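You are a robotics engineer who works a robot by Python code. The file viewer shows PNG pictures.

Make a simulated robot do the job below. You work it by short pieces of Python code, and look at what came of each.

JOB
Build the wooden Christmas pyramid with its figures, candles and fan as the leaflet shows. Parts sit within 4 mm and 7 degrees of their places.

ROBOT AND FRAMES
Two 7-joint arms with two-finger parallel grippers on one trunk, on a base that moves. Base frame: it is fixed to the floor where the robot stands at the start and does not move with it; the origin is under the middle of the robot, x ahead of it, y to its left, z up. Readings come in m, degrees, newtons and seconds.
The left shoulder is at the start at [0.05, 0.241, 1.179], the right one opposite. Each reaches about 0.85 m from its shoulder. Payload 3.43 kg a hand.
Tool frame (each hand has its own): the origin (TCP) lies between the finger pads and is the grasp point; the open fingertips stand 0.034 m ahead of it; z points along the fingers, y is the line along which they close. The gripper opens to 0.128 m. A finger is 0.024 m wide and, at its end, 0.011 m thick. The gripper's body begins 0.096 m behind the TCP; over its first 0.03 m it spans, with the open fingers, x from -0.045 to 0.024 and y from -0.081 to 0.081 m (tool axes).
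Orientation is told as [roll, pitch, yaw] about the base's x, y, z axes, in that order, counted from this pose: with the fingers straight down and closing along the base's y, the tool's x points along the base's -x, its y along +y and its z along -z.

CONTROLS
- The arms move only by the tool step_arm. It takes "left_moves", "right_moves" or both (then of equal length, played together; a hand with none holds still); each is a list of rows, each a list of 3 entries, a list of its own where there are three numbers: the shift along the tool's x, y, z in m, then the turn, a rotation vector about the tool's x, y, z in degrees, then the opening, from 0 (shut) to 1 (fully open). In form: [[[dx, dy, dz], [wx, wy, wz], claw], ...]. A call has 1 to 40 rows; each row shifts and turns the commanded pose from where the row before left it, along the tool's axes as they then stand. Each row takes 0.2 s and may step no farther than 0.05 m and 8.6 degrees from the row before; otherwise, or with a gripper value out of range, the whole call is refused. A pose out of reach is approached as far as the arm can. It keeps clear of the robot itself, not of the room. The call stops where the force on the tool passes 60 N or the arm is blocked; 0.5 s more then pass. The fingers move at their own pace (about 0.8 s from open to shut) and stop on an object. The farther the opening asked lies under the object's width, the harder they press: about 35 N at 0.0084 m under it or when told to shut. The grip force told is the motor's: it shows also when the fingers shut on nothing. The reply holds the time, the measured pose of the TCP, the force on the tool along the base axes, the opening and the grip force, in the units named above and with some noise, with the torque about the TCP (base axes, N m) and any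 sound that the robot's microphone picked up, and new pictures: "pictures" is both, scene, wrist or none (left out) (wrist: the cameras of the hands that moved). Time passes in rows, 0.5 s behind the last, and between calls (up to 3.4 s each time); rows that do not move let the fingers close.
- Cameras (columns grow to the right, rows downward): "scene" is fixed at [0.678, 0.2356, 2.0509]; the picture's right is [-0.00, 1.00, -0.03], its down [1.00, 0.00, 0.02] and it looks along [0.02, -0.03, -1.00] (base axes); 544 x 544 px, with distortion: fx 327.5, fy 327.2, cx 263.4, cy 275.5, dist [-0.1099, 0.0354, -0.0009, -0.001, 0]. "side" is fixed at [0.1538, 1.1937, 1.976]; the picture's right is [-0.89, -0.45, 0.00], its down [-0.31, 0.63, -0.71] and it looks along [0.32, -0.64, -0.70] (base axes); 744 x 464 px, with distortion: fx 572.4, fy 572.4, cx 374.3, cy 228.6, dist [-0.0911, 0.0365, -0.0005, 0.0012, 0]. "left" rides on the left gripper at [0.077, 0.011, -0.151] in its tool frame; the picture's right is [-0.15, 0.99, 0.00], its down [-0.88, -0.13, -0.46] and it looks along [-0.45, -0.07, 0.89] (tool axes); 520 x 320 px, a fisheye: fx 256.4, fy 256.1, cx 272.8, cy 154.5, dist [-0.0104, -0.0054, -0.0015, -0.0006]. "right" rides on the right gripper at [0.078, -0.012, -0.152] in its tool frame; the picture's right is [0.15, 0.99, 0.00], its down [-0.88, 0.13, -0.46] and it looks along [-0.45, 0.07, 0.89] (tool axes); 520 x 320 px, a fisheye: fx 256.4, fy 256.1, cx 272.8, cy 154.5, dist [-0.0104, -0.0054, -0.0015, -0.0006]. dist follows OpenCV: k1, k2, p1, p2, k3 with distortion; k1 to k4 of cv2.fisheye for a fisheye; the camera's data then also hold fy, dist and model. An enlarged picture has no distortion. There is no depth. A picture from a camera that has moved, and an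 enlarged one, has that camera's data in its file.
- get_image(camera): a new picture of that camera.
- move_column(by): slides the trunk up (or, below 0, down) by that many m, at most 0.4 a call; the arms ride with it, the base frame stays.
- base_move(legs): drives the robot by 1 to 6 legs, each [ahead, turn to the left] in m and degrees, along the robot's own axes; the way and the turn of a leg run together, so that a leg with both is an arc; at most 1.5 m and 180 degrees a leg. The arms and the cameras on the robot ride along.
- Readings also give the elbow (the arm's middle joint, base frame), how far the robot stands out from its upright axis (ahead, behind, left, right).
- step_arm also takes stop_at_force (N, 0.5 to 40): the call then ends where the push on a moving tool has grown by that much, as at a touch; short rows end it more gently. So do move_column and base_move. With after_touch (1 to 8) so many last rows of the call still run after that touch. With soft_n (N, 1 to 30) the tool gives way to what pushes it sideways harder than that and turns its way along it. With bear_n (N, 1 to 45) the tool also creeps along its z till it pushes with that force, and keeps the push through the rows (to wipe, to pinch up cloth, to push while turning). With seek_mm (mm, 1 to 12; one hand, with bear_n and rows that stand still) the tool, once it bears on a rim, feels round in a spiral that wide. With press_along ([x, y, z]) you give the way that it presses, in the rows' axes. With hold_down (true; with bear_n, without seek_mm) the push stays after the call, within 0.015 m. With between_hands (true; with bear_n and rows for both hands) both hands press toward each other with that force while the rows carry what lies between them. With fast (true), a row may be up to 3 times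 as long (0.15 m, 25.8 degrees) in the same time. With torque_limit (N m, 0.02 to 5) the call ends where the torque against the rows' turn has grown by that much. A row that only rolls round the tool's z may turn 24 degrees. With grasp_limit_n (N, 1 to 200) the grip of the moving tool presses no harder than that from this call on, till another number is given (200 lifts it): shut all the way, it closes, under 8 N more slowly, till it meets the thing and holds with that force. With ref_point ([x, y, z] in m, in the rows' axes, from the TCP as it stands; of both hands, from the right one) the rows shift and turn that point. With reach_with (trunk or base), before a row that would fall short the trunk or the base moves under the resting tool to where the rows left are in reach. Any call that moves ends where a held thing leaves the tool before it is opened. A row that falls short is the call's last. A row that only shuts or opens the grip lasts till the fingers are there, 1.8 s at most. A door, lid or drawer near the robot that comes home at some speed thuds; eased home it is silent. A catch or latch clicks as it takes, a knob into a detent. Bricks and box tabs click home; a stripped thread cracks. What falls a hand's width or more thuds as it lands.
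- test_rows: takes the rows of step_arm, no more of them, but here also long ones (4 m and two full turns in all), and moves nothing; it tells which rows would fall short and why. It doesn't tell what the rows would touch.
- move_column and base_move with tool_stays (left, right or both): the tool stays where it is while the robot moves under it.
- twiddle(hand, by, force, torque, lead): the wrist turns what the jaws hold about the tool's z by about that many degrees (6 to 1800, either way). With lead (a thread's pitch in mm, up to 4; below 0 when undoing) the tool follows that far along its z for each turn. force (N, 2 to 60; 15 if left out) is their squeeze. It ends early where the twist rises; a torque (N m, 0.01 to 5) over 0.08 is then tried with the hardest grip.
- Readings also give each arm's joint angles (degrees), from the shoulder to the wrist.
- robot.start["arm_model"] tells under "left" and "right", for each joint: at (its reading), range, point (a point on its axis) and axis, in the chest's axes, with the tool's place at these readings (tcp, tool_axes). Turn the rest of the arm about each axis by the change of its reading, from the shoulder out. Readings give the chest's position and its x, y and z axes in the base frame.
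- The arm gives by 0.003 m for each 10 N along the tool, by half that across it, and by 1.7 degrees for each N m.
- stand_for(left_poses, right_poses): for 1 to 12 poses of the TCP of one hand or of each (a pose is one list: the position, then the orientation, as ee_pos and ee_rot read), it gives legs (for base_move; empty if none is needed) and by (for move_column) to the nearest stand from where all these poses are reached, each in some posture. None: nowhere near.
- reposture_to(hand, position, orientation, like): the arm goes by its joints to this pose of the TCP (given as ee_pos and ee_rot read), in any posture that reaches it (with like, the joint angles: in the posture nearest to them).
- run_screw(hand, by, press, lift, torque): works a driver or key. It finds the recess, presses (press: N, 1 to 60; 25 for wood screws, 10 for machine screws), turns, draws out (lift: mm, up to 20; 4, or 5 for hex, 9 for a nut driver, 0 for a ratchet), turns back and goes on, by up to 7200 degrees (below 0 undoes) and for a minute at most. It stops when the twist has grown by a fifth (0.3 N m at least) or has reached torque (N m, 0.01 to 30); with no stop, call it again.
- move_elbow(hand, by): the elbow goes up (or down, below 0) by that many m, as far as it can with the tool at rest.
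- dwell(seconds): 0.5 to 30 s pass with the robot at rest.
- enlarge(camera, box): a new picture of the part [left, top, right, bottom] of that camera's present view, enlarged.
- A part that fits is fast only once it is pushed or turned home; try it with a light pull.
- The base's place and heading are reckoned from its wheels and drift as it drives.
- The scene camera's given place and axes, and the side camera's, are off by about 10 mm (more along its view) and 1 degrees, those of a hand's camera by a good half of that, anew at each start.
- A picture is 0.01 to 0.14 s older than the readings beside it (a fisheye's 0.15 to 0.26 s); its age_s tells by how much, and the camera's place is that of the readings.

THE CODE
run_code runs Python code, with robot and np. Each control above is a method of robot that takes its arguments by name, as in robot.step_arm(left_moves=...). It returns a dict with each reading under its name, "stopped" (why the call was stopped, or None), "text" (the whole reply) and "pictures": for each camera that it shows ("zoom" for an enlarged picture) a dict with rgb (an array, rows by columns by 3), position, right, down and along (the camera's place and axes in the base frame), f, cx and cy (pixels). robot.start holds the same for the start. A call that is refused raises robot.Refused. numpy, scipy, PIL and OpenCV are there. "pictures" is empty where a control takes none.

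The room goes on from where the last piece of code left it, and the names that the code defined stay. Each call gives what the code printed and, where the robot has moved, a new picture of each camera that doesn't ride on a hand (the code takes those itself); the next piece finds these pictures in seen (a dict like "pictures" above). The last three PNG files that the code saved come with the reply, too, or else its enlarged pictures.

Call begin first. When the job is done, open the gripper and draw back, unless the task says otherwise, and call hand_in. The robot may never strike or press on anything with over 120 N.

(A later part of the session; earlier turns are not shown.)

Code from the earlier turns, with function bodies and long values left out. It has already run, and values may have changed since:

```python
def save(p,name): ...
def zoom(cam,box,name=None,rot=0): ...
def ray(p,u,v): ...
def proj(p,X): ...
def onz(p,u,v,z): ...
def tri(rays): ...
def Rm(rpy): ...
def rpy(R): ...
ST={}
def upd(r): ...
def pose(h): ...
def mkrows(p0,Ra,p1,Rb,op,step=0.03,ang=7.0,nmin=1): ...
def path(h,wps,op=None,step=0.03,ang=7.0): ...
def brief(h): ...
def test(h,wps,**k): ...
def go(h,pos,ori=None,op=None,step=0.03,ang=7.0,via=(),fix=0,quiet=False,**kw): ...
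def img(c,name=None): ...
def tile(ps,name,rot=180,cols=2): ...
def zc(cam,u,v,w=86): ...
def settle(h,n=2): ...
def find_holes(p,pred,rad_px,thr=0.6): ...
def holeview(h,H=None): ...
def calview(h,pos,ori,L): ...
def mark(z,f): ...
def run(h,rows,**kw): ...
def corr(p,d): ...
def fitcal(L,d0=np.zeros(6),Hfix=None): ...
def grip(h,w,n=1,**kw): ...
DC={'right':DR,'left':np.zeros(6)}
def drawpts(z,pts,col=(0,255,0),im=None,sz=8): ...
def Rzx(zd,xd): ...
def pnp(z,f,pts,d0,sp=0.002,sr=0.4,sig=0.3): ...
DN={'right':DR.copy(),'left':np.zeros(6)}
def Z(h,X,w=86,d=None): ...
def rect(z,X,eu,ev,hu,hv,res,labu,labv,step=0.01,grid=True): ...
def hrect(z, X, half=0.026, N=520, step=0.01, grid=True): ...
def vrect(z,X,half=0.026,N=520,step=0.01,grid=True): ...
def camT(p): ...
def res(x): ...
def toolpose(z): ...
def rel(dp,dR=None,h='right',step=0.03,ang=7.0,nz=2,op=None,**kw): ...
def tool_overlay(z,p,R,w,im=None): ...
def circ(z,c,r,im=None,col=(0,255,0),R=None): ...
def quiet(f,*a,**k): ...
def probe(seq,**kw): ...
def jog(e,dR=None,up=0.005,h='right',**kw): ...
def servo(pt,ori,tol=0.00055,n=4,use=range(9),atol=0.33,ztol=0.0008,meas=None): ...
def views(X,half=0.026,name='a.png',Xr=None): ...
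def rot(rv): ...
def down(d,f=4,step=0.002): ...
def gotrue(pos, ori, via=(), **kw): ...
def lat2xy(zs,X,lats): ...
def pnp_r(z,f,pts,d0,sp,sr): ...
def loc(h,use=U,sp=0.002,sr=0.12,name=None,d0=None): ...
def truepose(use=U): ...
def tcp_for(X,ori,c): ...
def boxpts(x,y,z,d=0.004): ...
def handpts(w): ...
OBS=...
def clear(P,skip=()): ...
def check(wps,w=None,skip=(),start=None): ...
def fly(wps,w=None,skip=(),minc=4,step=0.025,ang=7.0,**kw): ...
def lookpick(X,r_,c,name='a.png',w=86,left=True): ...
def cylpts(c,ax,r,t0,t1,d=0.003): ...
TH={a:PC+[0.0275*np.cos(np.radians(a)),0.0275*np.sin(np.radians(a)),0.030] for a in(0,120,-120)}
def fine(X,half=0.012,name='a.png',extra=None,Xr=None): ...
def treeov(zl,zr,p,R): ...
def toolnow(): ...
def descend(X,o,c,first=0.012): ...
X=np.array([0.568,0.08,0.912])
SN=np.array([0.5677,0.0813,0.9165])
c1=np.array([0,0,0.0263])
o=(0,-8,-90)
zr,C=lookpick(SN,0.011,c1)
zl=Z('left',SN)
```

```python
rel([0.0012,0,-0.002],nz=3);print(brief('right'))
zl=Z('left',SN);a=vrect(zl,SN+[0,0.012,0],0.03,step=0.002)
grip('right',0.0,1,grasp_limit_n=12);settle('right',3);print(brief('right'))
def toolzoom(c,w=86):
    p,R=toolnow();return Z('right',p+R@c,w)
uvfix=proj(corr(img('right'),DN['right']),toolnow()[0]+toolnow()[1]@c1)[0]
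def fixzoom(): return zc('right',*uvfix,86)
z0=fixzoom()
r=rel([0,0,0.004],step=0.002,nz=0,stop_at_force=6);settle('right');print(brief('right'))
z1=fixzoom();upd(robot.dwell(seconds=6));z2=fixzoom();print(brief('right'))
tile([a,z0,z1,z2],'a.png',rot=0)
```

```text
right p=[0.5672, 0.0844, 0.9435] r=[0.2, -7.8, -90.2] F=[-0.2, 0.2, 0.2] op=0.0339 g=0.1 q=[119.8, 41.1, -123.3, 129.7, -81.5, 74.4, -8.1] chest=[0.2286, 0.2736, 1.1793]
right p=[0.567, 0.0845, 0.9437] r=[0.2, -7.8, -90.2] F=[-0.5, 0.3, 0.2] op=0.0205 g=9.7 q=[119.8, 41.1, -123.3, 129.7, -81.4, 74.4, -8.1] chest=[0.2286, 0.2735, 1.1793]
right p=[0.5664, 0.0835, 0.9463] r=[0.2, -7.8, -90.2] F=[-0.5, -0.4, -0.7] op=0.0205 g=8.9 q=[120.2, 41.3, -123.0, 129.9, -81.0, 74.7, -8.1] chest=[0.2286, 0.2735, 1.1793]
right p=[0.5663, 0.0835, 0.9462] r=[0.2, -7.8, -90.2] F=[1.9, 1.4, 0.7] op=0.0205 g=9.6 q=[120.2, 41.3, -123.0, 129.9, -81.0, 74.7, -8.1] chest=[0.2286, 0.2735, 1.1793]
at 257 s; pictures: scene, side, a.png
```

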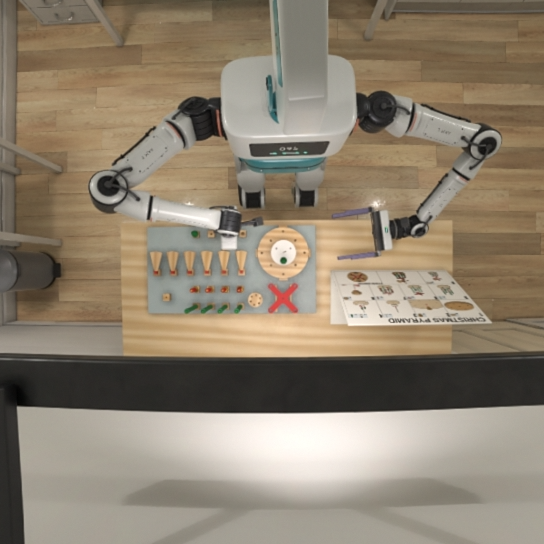

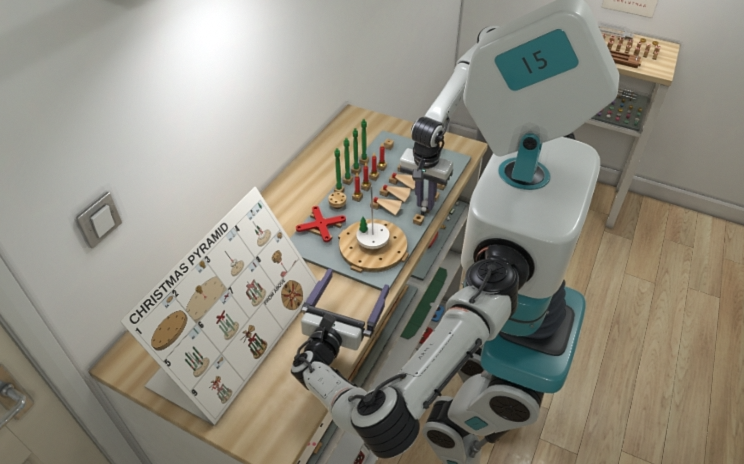

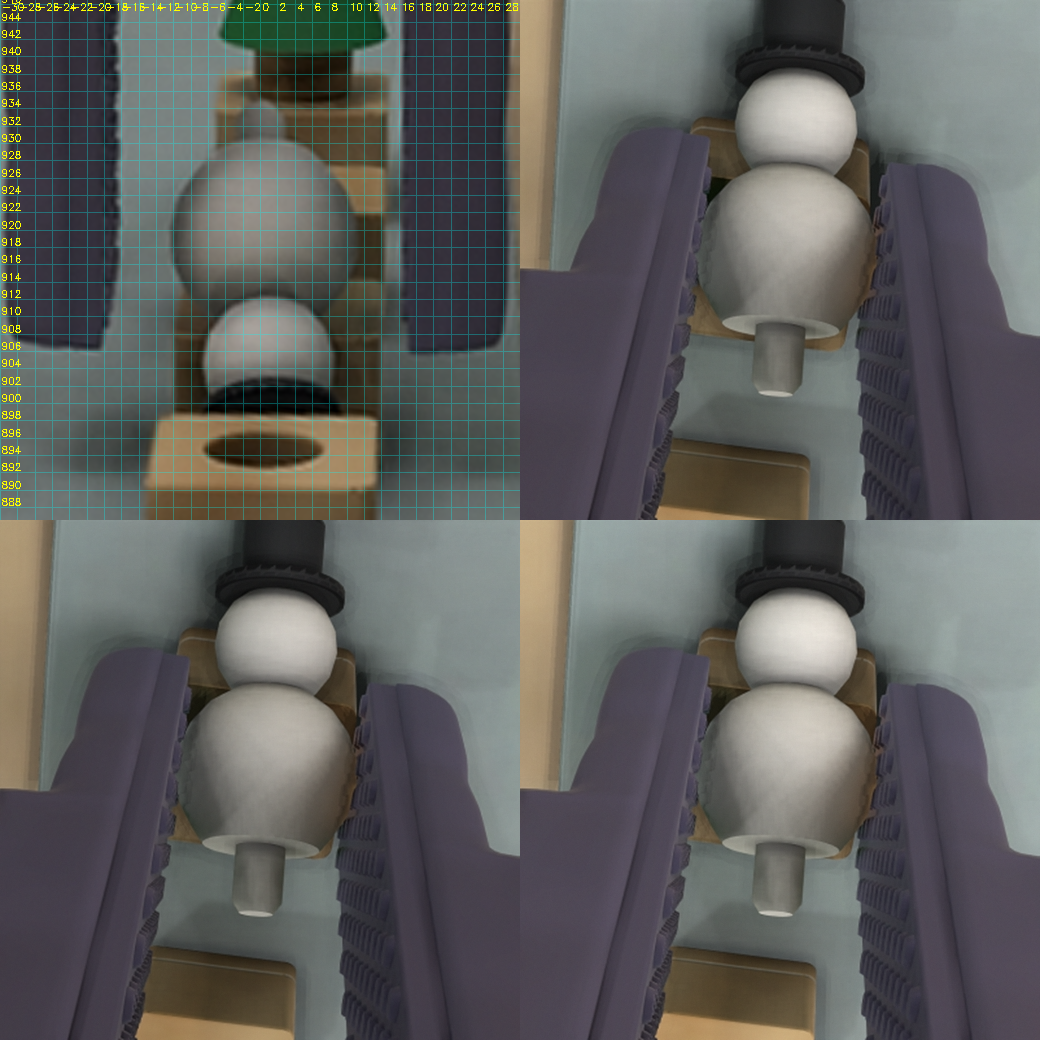

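```python
del OBS['sn']
u1=Rm((0,-8,-90)).T@np.array([-0.03,0.72,-0.69]);u1/=np.linalg.norm(u1)
HELD=np.vstack([cylpts(c1,u1,0.011,-0.008,0.008),cylpts(c1,u1,0.008,0.008,0.024),cylpts(c1,u1,0.005,0.024,0.034),cylpts(c1,u1,0.003,-0.018,0)])
for i,y in enumerate((0.128,0.0752,0.0222,-0.031)): OBS[f'h{i}']=(0.565,y,0.016,0.8,0.906)
rel([0,0.002,0.035],step=0.006,nz=1)
L1=np.array([0.587,-0.115,0.9025])
oa=(0,5,-90);ob=(0,22,-270)
wps=[(tcp_for([0.602,0.06,0.97],oa,c1),oa),(tcp_for([0.605,-0.10,0.975],oa,c1),oa),(tcp_for([0.59,-0.115,0.965],(0,15,-180),c1),(0,15,-180)),(tcp_for(L1+[0,0,0.03],ob,c1),ob)]
print(Rm(ob)@u1)
fly(wps,step=0.012,ang=5)
z3=fixzoom();zl=Z('left',L1+[0,0,0.02]);tile([z3,zl],'a.png',rot=0)
```

```text
[ 0.0301 -0.9708 -0.2381]
clear [(np.float64(24.4), 'h0'), (np.float64(7.4), 'f2'), (np.float64(23.5), 'bb4'), (np.float64(13.8), 'bb4')]
right p=[0.5864, -0.1057, 0.958] r=[0.2, 22.2, 90.0] F=[0.6, 0.6, 0.7] op=0.0205 g=9.4 q=[115.9, 70.2, -118.5, 127.1, -97.9, 100.2, 145.5] chest=[0.2302, 0.2717, 1.1718]
at 271 s; pictures: scene, side, a.png
```

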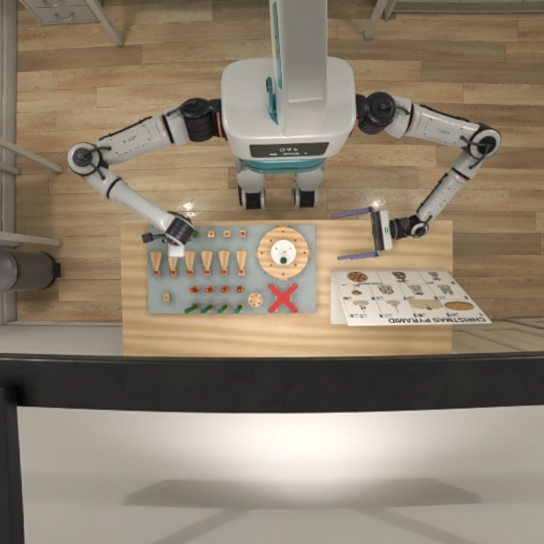

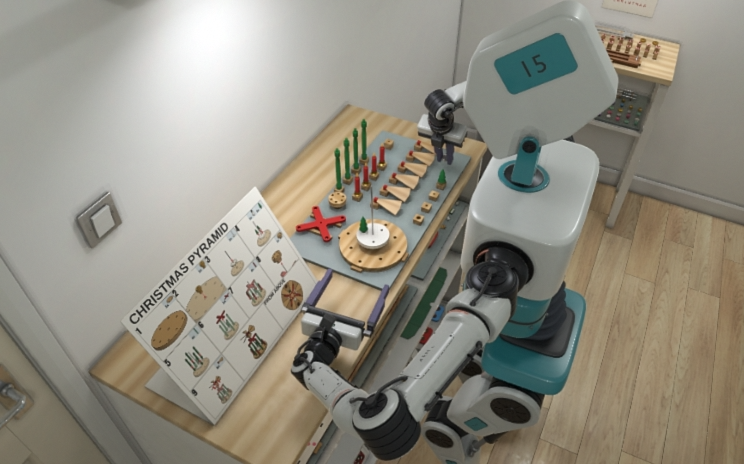

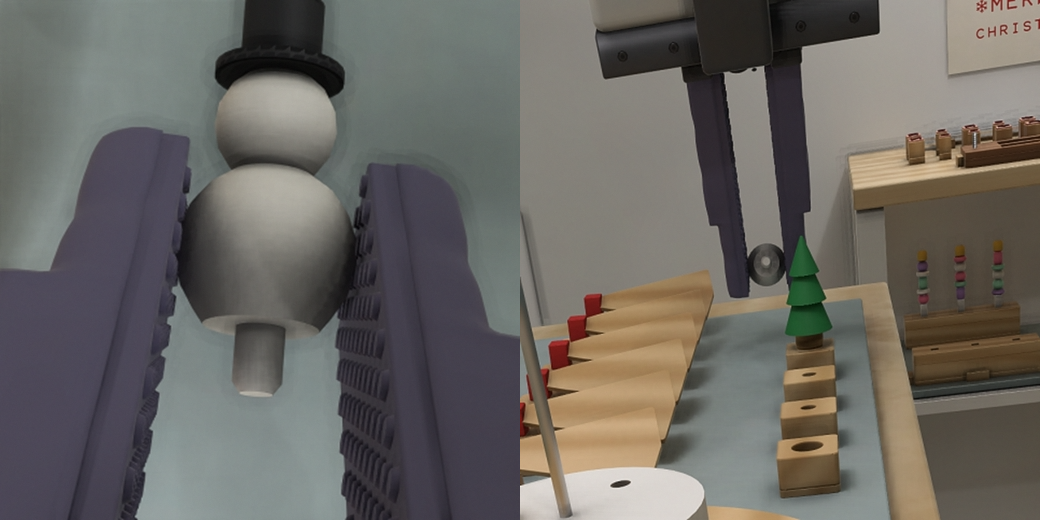

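```python
ob=(0,16,-270)
p,R=pose('right');C=p+R@c1
go('right',tcp_for(C,ob,c1),ob)
r=down(0.016,f=3,step=0.004)
r=down(0.018,f=2.5,step=0.0015)
quiet(loc,'left');zl=Z('left',L1);a=vrect(zl,L1,0.03,step=0.002);z3=fixzoom()
tile([a,z3],'a.png',rot=0)
```

```text
right p=[0.5869, -0.1096, 0.9593] r=[-0.3, 16.1, 89.8] F=[0.7, -0.5, -0.1] op=0.0205 g=9.7 q=[116.7, 75.3, -116.9, 126.3, -95.8, 97.6, 140.3] chest=[0.2302, 0.2718, 1.1718]
right p=[0.5855, -0.108, 0.9417] r=[-0.3, 16.2, 89.8] F=[-0.6, 0.0, -0.3] op=0.0205 g=10.0 q=[114.3, 75.2, -117.9, 126.6, -98.1, 95.4, 141.2] chest=[0.2302, 0.2717, 1.1718] [-0.02, -0.04, -0.02]
   >> stopped in row 12 (right hand): the force on the tool changed by as much as was asked; the commanded pose now lies on the row's line, as far along as the tool got
STOPPED stopped in row 12 (right hand): the force on the tool changed by as much as was asked; the commanded pose now lies on the row's line, as far along as the tool got
right p=[0.5856, -0.1083, 0.9275] r=[-0.2, 16.2, 89.8] F=[-0.5, 0.7, 0.4] op=0.0207 g=10.7 q=[112.3, 75.0, -118.6, 126.4, -99.8, 93.6, 141.7] chest=[0.2302, 0.2717, 1.1718] [0.01, 0.03, -0.02]
at 278 s; pictures: scene, side, a.png
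```

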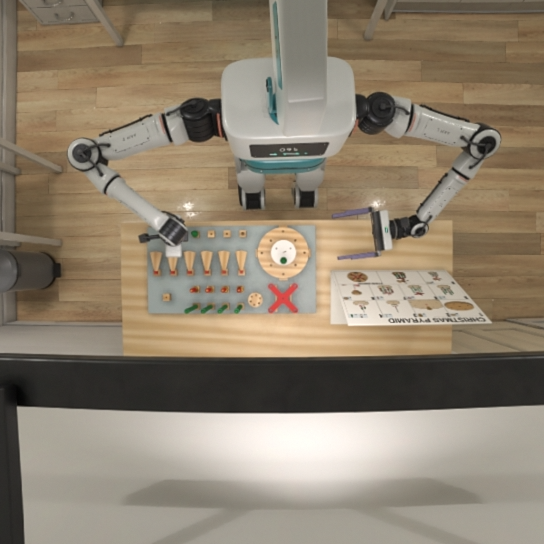

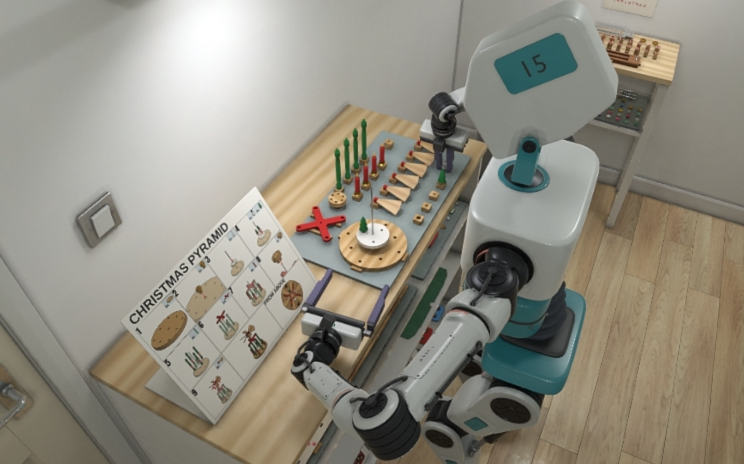

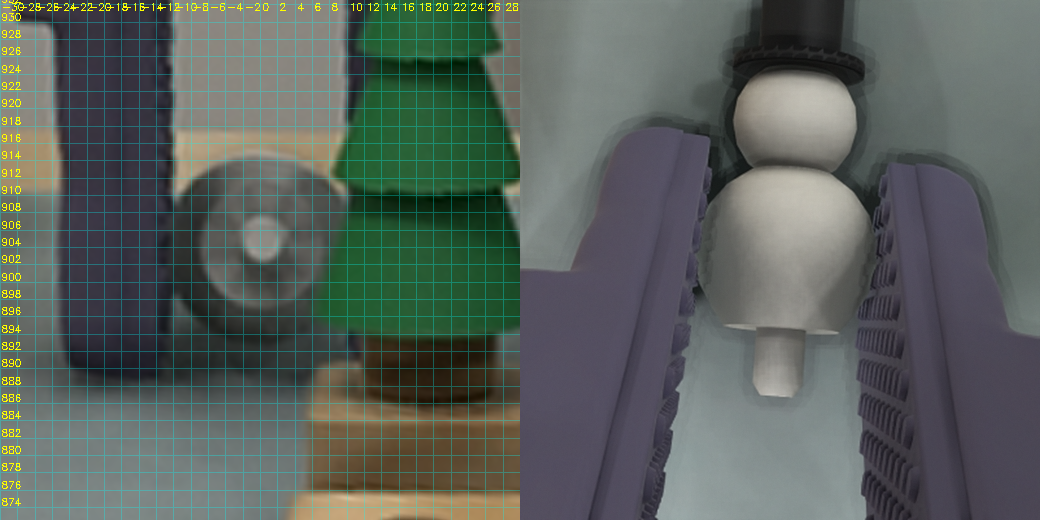

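```python
rel([0,0,0.0006],nz=1)
grip('right',0.0245);upd(robot.dwell(seconds=2));z1=fixzoom()
grip('right',0.034);upd(robot.dwell(seconds=2));z2=fixzoom();upd(robot.dwell(seconds=2));z3=fixzoom()
tile([z1,z2,z3],'a.png',rot=0,cols=3);HELD=None
```

```text
at 286 s; pictures: scene, side, a.png
```

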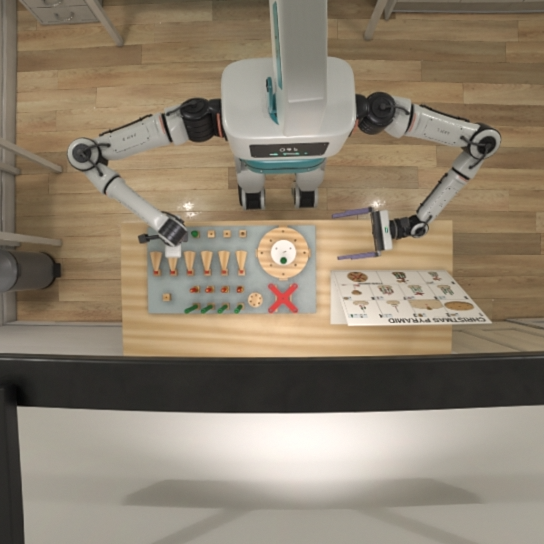

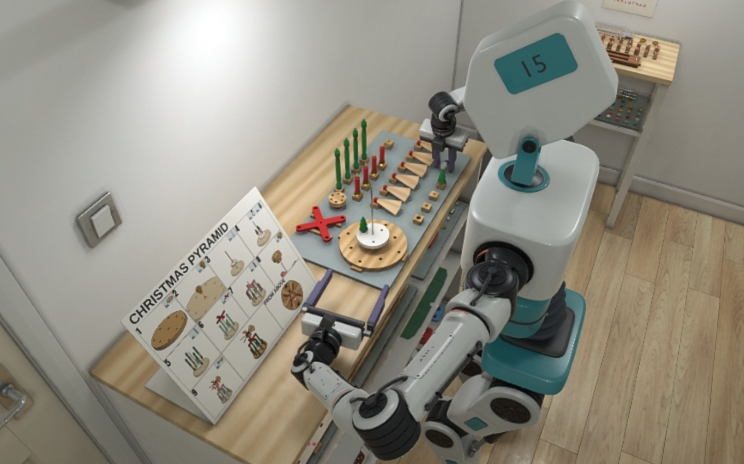

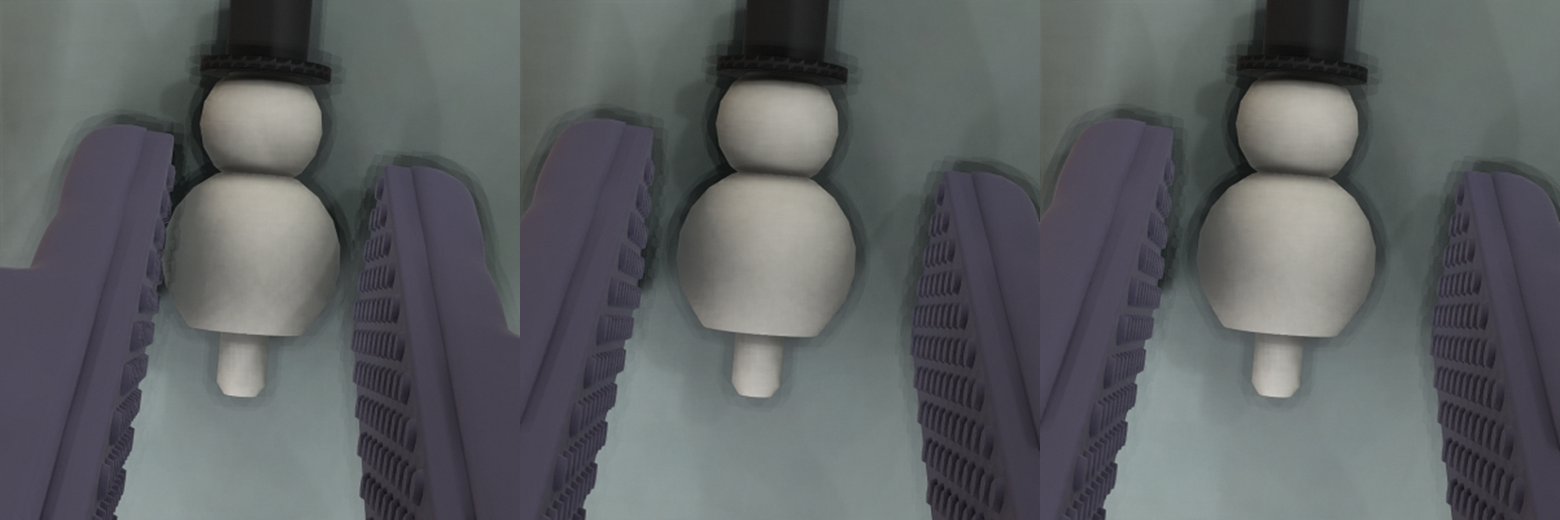

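```python
zz=corr(z3,DN['right']);SN=onz(zz,247,254,0.9025);hat=onz(zz,262,68,0.8997);print(SN,hat,np.degrees(np.arctan2(*(hat-SN)[1::-1])))
c2=np.array([-0.001,0,0.0273]);ob=(0,-15,-270)
go('right',tcp_for(SN+[0,0,0.010],(0,16,-270),c1),(0,16,-270),quiet=True)
go('right',tcp_for(SN+[0,0,0.010],ob,c2),ob,ang=4);settle('right',3)
zr,C=lookpick(SN,0.011,c2)
u2=Rm(ob).T@np.array([0,-np.cos(np.radians(7)),-np.sin(np.radians(7))]);print(u2)
for yaw in(-135,-125):
    oc=(0,82,yaw);print(Rm(oc)@u2)
    print(test('right',[(tcp_for([0.59,-0.1,1.0],(0,0,-200),c2),(0,0,-200)),(tcp_for([0.60,0.12,1.02],(0,60,yaw),c2),(0,60,yaw)),(tcp_for(TH[-120]+[0,0,0.04],oc,c2),oc),(tcp_for(TH[-120]+[0,0,0.012],oc,c2),oc)],step=1,ang=60))
```

```text
[ 0.5904 -0.1161  0.9025] [ 0.5916 -0.1388  0.8997] -86.95698609522522
right p=[0.5908, -0.1256, 0.9392] r=[0.0, -15.0, 89.9] F=[-0.5, -0.6, -0.2] op=0.0345 g=0.1 q=[112.2, 91.1, -113.1, 111.3, -76.6, 83.8, 110.7] chest=[0.2302, 0.2716, 1.1718]
contact pt [ 0.5913 -0.1151  0.9132] rpy [ -0.   -15.02  89.86]
[ 0.9903  0.     -0.1392]
[ 0. -0.  1.]
right hand would fall short: row 3, 4, 5, 6 (row 3: joint 4 at its end (1 is at the shoulder); short by 0.005 m and 2.0 degrees; another posture of the arm reaches the last pose; with reach_with the robot looks for a place from which the rows are in reach)
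[ 0. -0.  1.]
right hand would fall short: row 4, 5, 6 (row 4: joint 4 at its end (1 is at the shoulder); short by 0.089 m and 41.0 degrees; another posture of the arm reaches the last pose; with reach_with the robot looks for a place from which the rows are in reach)
at 289 s; pictures: scene, side, a.png
```

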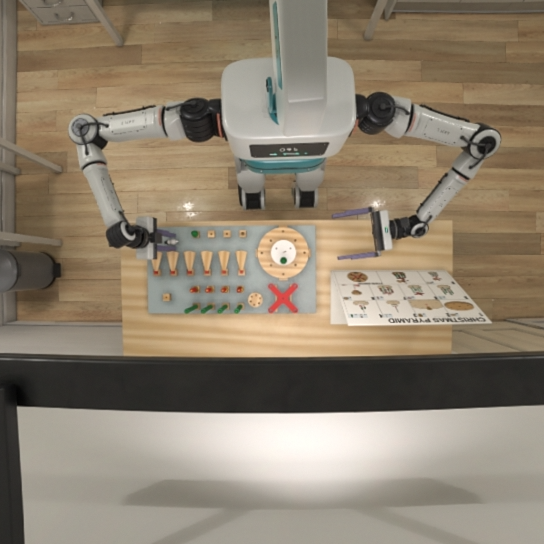

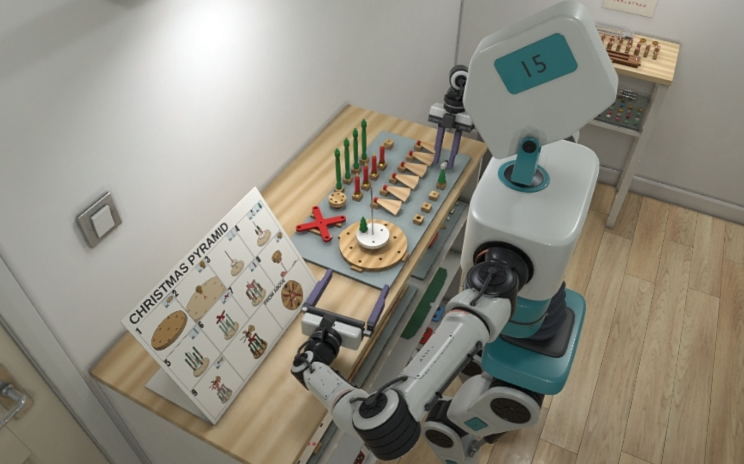

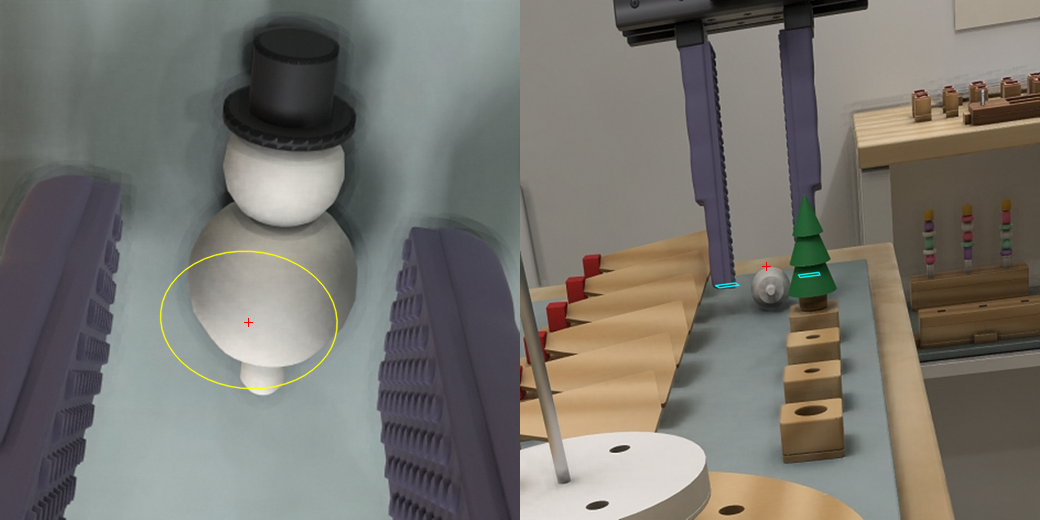

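```python
BODY=np.vstack([boxpts((-.026,.026),(-.083,.083),(-.175,-.096)),boxpts((-.046,-.024),(-.025,.025),(-.175,-.096)),boxpts((.024,.105),(-.04,.016),(-.19,-.135),.005),cylpts(np.array([0,0,-0.175]),[0,0,-1],0.05,0,0.115,0.008)])
HELD=np.vstack([cylpts(c2,u2,0.011,-0.008,0.008),cylpts(c2,u2,0.008,0.008,0.024),cylpts(c2,u2,0.005,0.024,0.034),cylpts(c2,u2,0.003,-0.018,0)])
def W(X,o,c): return (tcp_for(X,o,c),o)
for yaw in(-128,-120):
    oc=(0,82,yaw)
    wps=[W([0.595,-0.11,0.985],(0,0,-270),c2),W([0.61,-0.05,0.99],(0,0,-190),c2),W([0.62,0.10,0.99],(0,0,-110),c2),W([0.62,0.20,1.0],(0,45,-105),c2),W([0.61,0.22,0.99],(0,80,-110),c2),W(TH[-120]+[0,0,0.04],oc,c2),W(TH[-120]+[0,0,0.012],oc,c2)]
    print(test('right',wps,step=1,ang=60));print(check(wps,w=0.021,skip=('disc',)))
HELD2=HELD;HELD=None
```

```text
every row is in reach
[(np.float64(9.6), 'mat'), (np.float64(33.2), 'f2'), (np.float64(31.4), 'f2'), (np.float64(40.9), 'shaft'), (np.float64(32.1), 'f2'), (np.float64(10.5), 'shaft'), (np.float64(10.5), 'shaft')]
every row is in reach
[(np.float64(9.6), 'mat'), (np.float64(33.2), 'f2'), (np.float64(31.4), 'f2'), (np.float64(40.9), 'shaft'), (np.float64(32.1), 'f2'), (np.float64(10.6), 'shaft'), (np.float64(10.6), 'shaft')]
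at 289 s; pictures: scene, side
```

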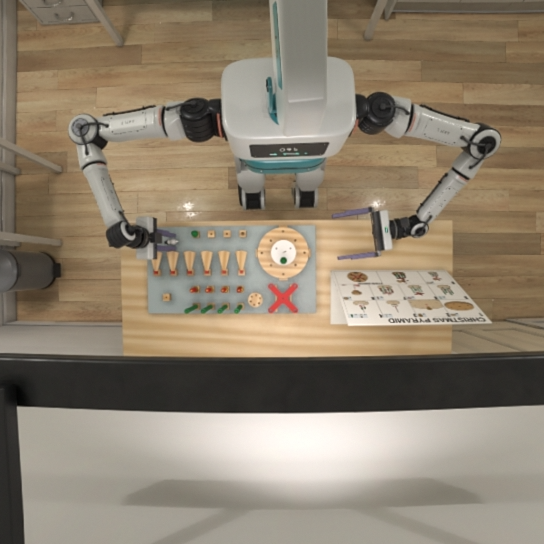

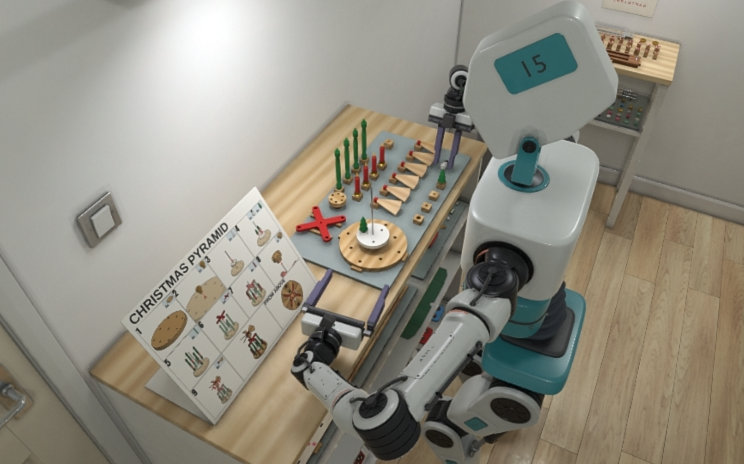

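```python
SN=onz(zr,273,283,0.9025);hat=onz(zr,297,47,0.8985);print(SN,hat,np.degrees(np.arctan2(*(hat-SN)[1::-1])))
p,R=toolpose(zr);ob=(0,-15,-267);e=tcp_for(SN,ob,c2)-p;print(e)
rel([e[0],e[1],0],Rm(ob)@R.T,nz=1)
r=down(0.014,f=2.5,step=0.0015)
rel([0,0,0.0007],nz=3)
zr,C=lookpick(SN,0.011,c2)
```

```text
[ 0.5885 -0.1135  0.9025] [ 0.5902 -0.1458  0.8985] -86.98414992188471
[-0.0024  0.0016 -0.0107]
   >> stopped in row 10 (right hand): the force on the tool changed by as much as was asked; the commanded pose now lies on the row's line, as far along as the tool got
STOPPED stopped in row 10 (right hand): the force on the tool changed by as much as was asked; the commanded pose now lies on the row's line, as far along as the tool got
right p=[0.5896, -0.1239, 0.9272] r=[0.0, -15.0, 92.8] F=[0.3, 0.5, 0.9] op=0.0345 g=0.1 q=[110.5, 90.8, -113.5, 111.3, -77.1, 82.6, 107.7] chest=[0.2302, 0.2717, 1.1718] [-0.01, 0.01, -0.02]
contact pt [ 0.5896 -0.1135  0.9025] rpy [  0.07 -15.06  92.82]
at 294 s; pictures: scene, side, a.png
```

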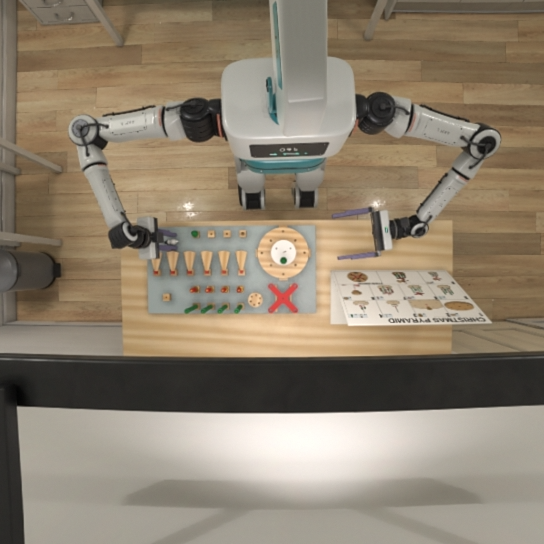

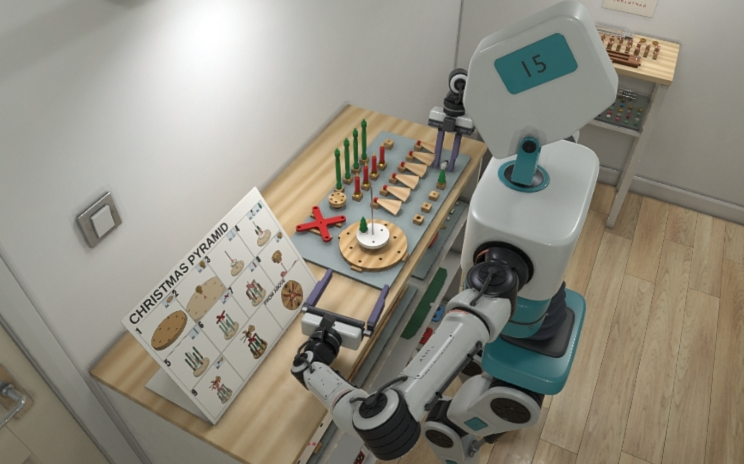

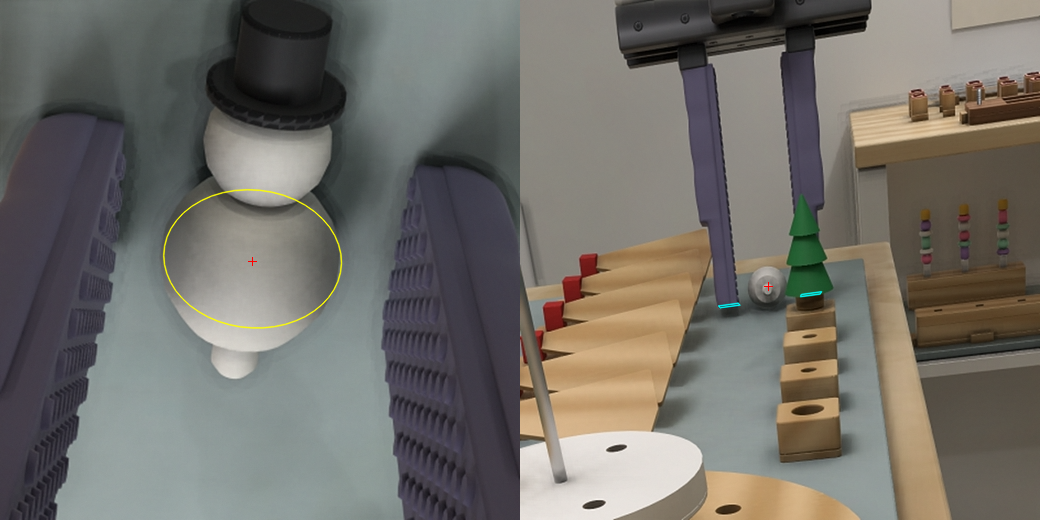

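```python
grip('right',0.0,1,grasp_limit_n=12);settle('right',3);print(brief('right'))
uvfix=proj(corr(img('right'),DN['right']),toolnow()[0]+toolnow()[1]@c2)[0]
def fixzoom(w=100): return zc('right',*uvfix,w)
z0=fixzoom()
r=rel([0,0,0.005],step=0.002,nz=2)
z1=fixzoom();upd(robot.dwell(seconds=6));z2=fixzoom();print(brief('right'))
tile([z0,z1,z2],'a.png',rot=0,cols=3);HELD=HELD2
```

```text
right p=[0.5888, -0.123, 0.9286] r=[0.0, -15.0, 92.8] F=[-0.1, 0.3, 0.1] op=0.0203 g=10.0 q=[110.5, 90.8, -113.3, 111.3, -77.0, 82.7, 107.7] chest=[0.2302, 0.2717, 1.1718]
right p=[0.588, -0.122, 0.9322] r=[0.0, -15.0, 92.8] F=[0.0, -0.2, -0.1] op=0.0203 g=10.1 q=[110.8, 90.9, -112.9, 111.5, -76.8, 83.4, 108.0] chest=[0.2302, 0.2717, 1.1718]
at 303 s; pictures: scene, side, a.png
```

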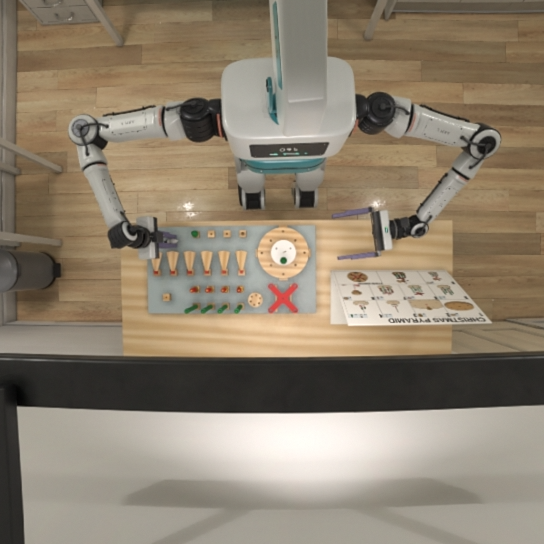

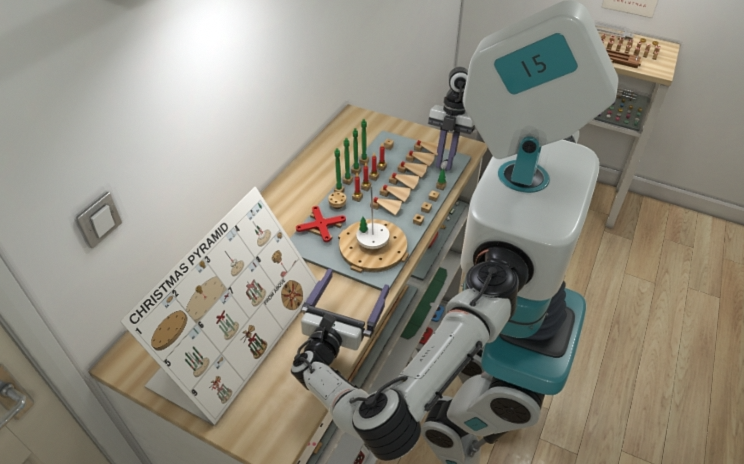

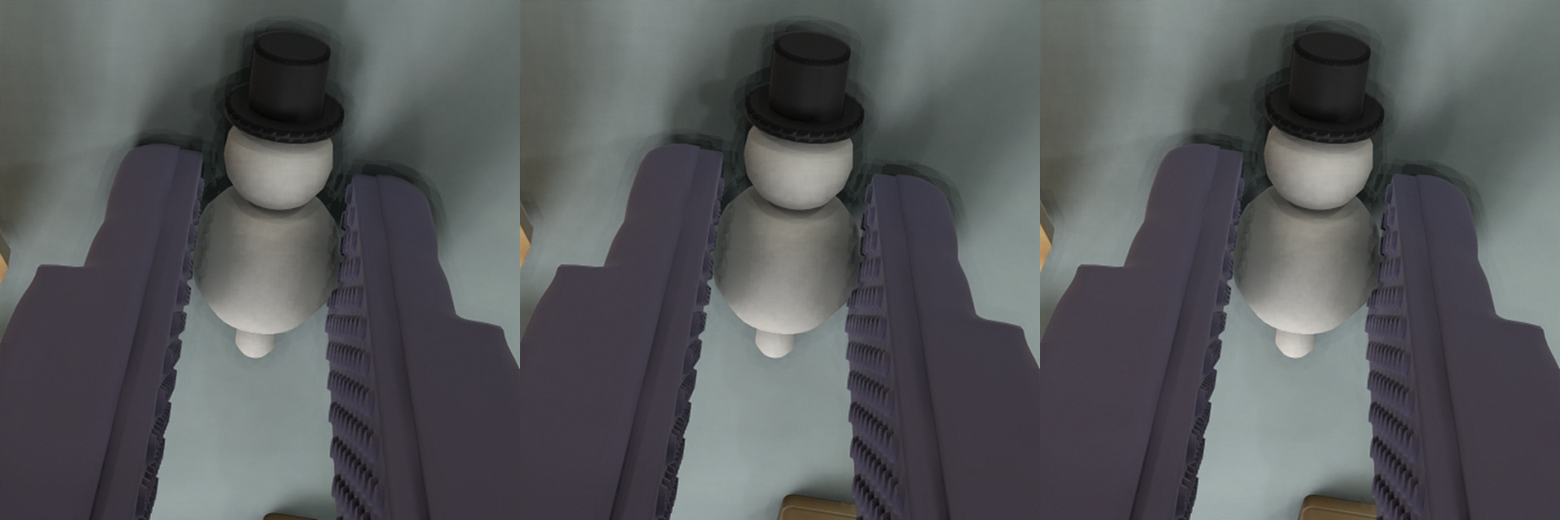

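```python
yaw=-128;oc=(0,82,yaw)
wps=[W([0.595,-0.11,0.97],(0,0,-267),c2),W([0.615,-0.07,0.985],(0,0,-190),c2),W([0.62,0.10,0.985],(0,0,-110),c2)]
fly(wps,step=0.012,ang=5);z1=fixzoom()
wps=[W([0.62,0.20,0.995],(0,45,-105),c2),W([0.61,0.22,0.99],(0,80,-110),c2)]
fly(wps,step=0.012,ang=4);print(ST['right_elbow']);z2=fixzoom()
tile([z1,z2],'a.png',rot=0)
```

```text
clear [(np.float64(2.7), 'mat'), (np.float64(38.3), 'bb4'), (np.float64(30.7), 'f2')]
Traceback (most recent call last):
  File "code62", line 4, in <module>
    fly(wps,step=0.012,ang=5);z1=fixzoom()
    ~~~^^^^^^^^^^^^^^^^^^^^^^
  File "code40", line 55, in fly
    if min(a for a,_ in c)<minc: raise RuntimeError('too close')
                                 ^^^^^^^^^^^^^^^^^^^^^^^^^^^^^^^
RuntimeError: too close
at 303 s; pictures: none, as the robot has not moved
```

```python
rel([0,0,0.02],step=0.005,nz=1)
fly(wps,step=0.012,ang=5);z1=fixzoom()
wps=[W([0.62,0.20,0.995],(0,45,-105),c2),W([0.61,0.22,0.99],(0,80,-110),c2)]
fly(wps,step=0.012,ang=4);print(ST['right_elbow']);z2=fixzoom()
tile([z1,z2],'a.png',rot=0)
```

```text
clear [(np.float64(11.9), 'bb4'), (np.float64(38.3), 'bb4'), (np.float64(30.7), 'f2')]
right p=[0.6203, 0.1016, 1.0121] r=[-0.1, 0.3, -109.7] F=[-0.2, -0.1, -0.1] op=0.0203 g=10.4 q=[109.9, 47.1, -98.1, 117.4, -74.9, 89.3, 0.2] chest=[0.2282, 0.2739, 1.1693]
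clear [(np.float64(40.9), 'shaft'), (np.float64(32.1), 'f2')]
right p=[0.5989, 0.1941, 0.9958] r=[0.5, 79.8, -109.5] F=[0.7, -1.3, -0.7] op=0.0203 g=9.8 q=[32.3, 75.2, -61.2, 132.5, -25.6, 12.3, -95.3] chest=[0.2295, 0.2725, 1.1806]
[0.3511, -0.2608, 1.1024]
at 318 s; pictures: scene, side, a.png
```

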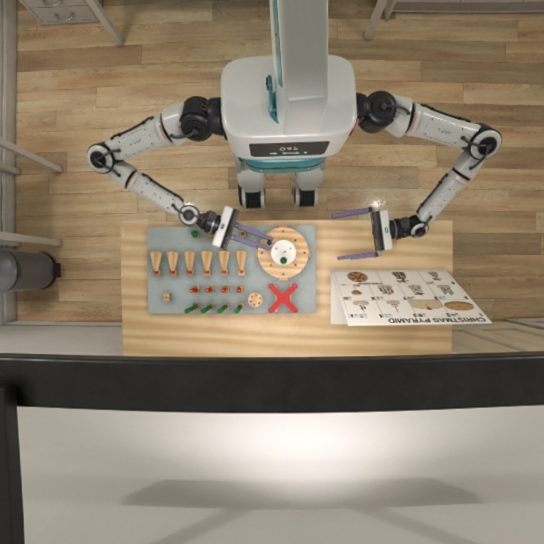

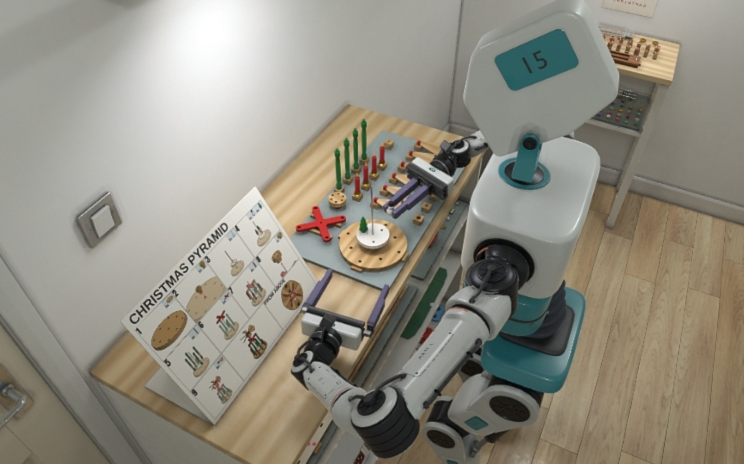

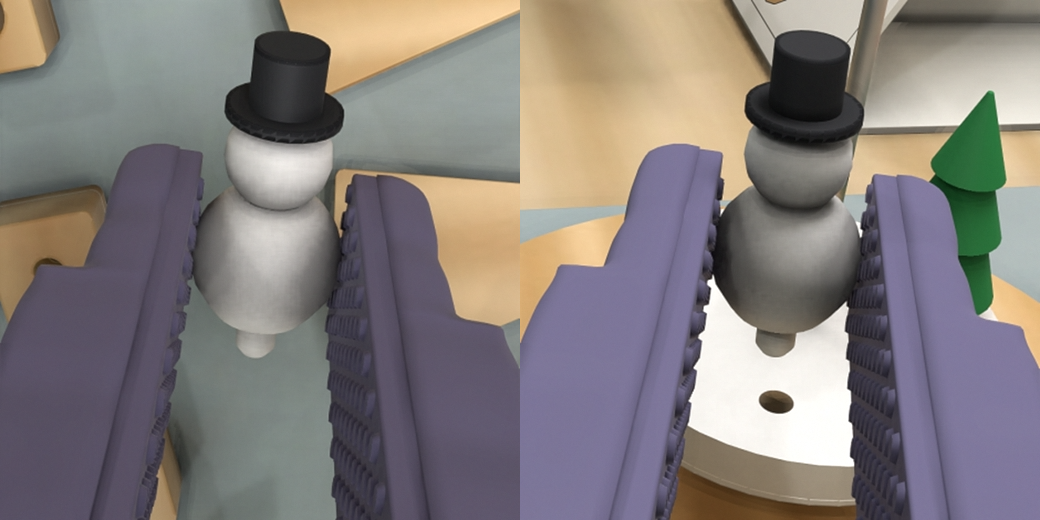

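```python
fly([W(TH[-120]+[0,0,0.042],oc,c2),W(TH[-120]+[0,0,0.03],oc,c2)],step=0.008,ang=3);print(ST['right_elbow'])
X=TH[-120]+[0,0,0.006]
def snov(zl,zr,p,R):
    z1=Z('left',X+[0,0,0.025]);z2=Z('right',X+[0,0,0.025],110)
    return [vrect(z1,X+[0,0,0.025],0.035,step=0.005),vrect(z2,X+[0,0,0.025],0.035,step=0.005)]
zl,zr,p,R=fine(X,extra=snov)
```

```text
clear [(np.float64(10.5), 'shaft'), (np.float64(10.5), 'disc')]
right p=[0.6054, 0.2262, 0.9684] r=[-0.4, 81.9, -128.3] F=[1.0, -0.2, 0.2] op=0.0203 g=10.5 q=[17.8, 63.1, -59.9, 139.4, -29.4, -18.7, -105.1] chest=[0.2286, 0.2726, 1.1784]
[0.3469, -0.2361, 1.0329]
{'left': (6, 0.03206363075929425), 'right': (2, 0.09287430411378876)}
tcp [0.6045 0.2263 0.967 ] [  -0.44   81.78 -128.31]
at 321 s; pictures: scene, side, a.png
```

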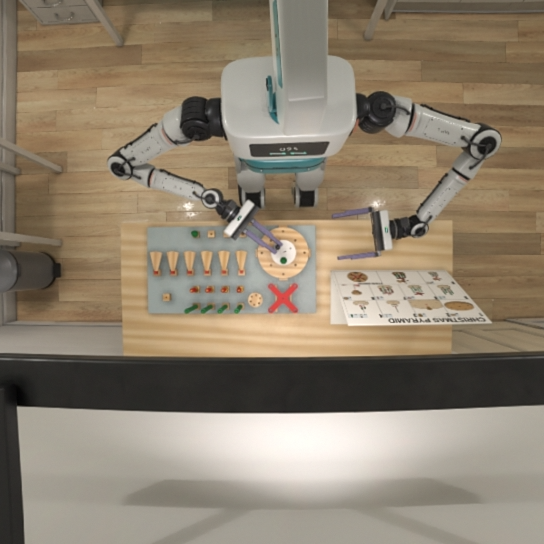

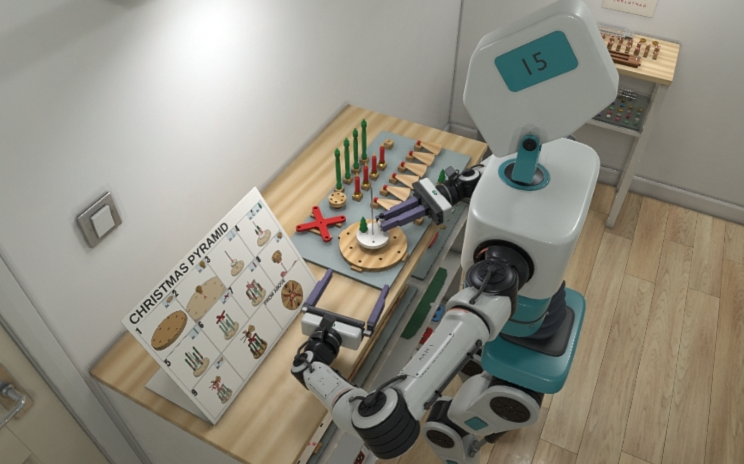

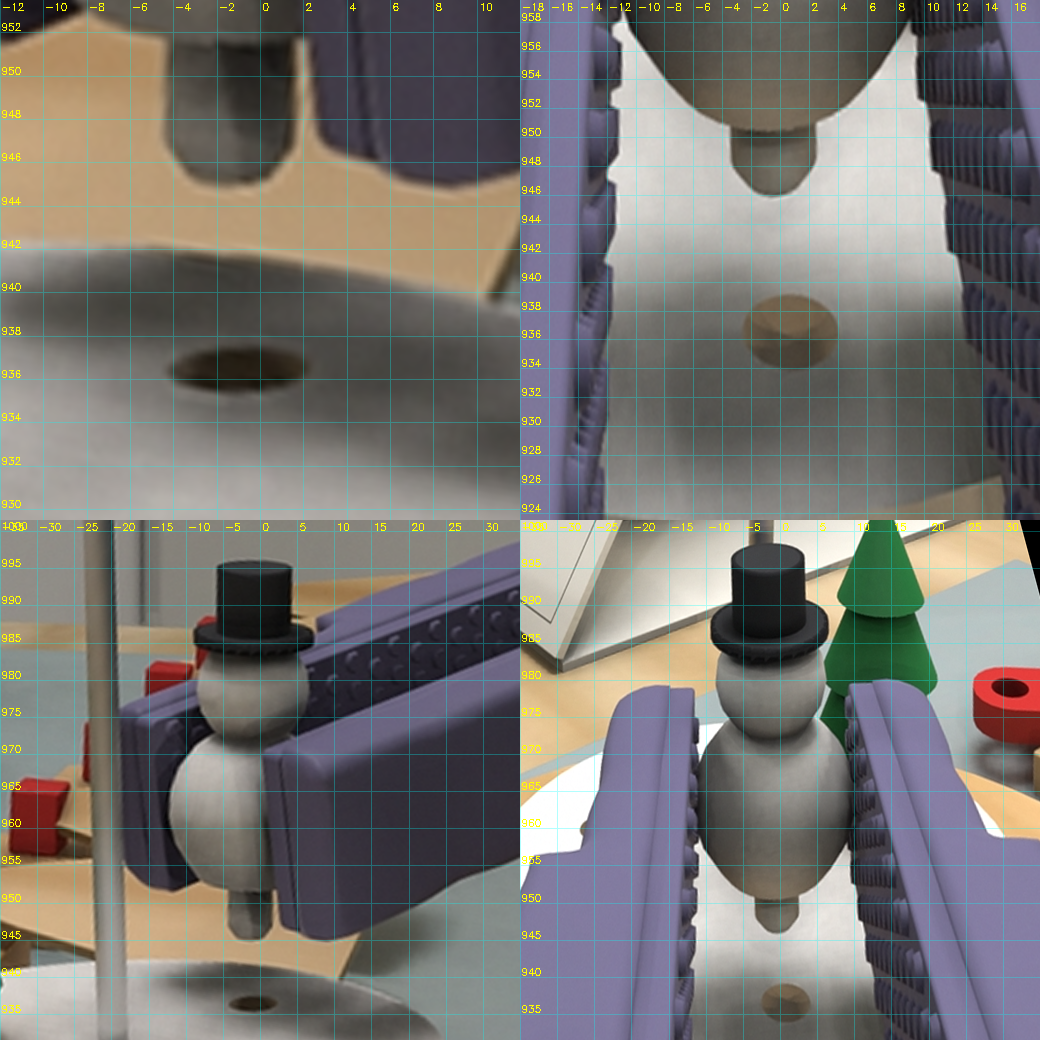

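```python
d=lat2xy([zl,zr],X,[0.4,1.2]);print(d)
rel([d[0]/1000,d[1]/1000,-0.007],step=0.003,nz=4);print(brief('right'))
X=TH[-120]+[0,0,0.003]
zl,zr,p,R=fine(X)
```

```text
[-0.0554 -1.9067]
right p=[0.6045, 0.2232, 0.9631] r=[-0.4, 81.9, -128.4] F=[0.3, 0.1, -0.6] op=0.0203 g=10.2 q=[15.5, 63.0, -58.4, 138.5, -31.5, -17.4, -104.0] chest=[0.2286, 0.2726, 1.1784]
{'left': (6, 0.037194462911073416), 'right': (3, 0.05646355636883044)}
tcp [0.6043 0.2238 0.9607] [  -0.39   81.76 -128.24]
at 323 s; pictures: scene, side, a.png
```

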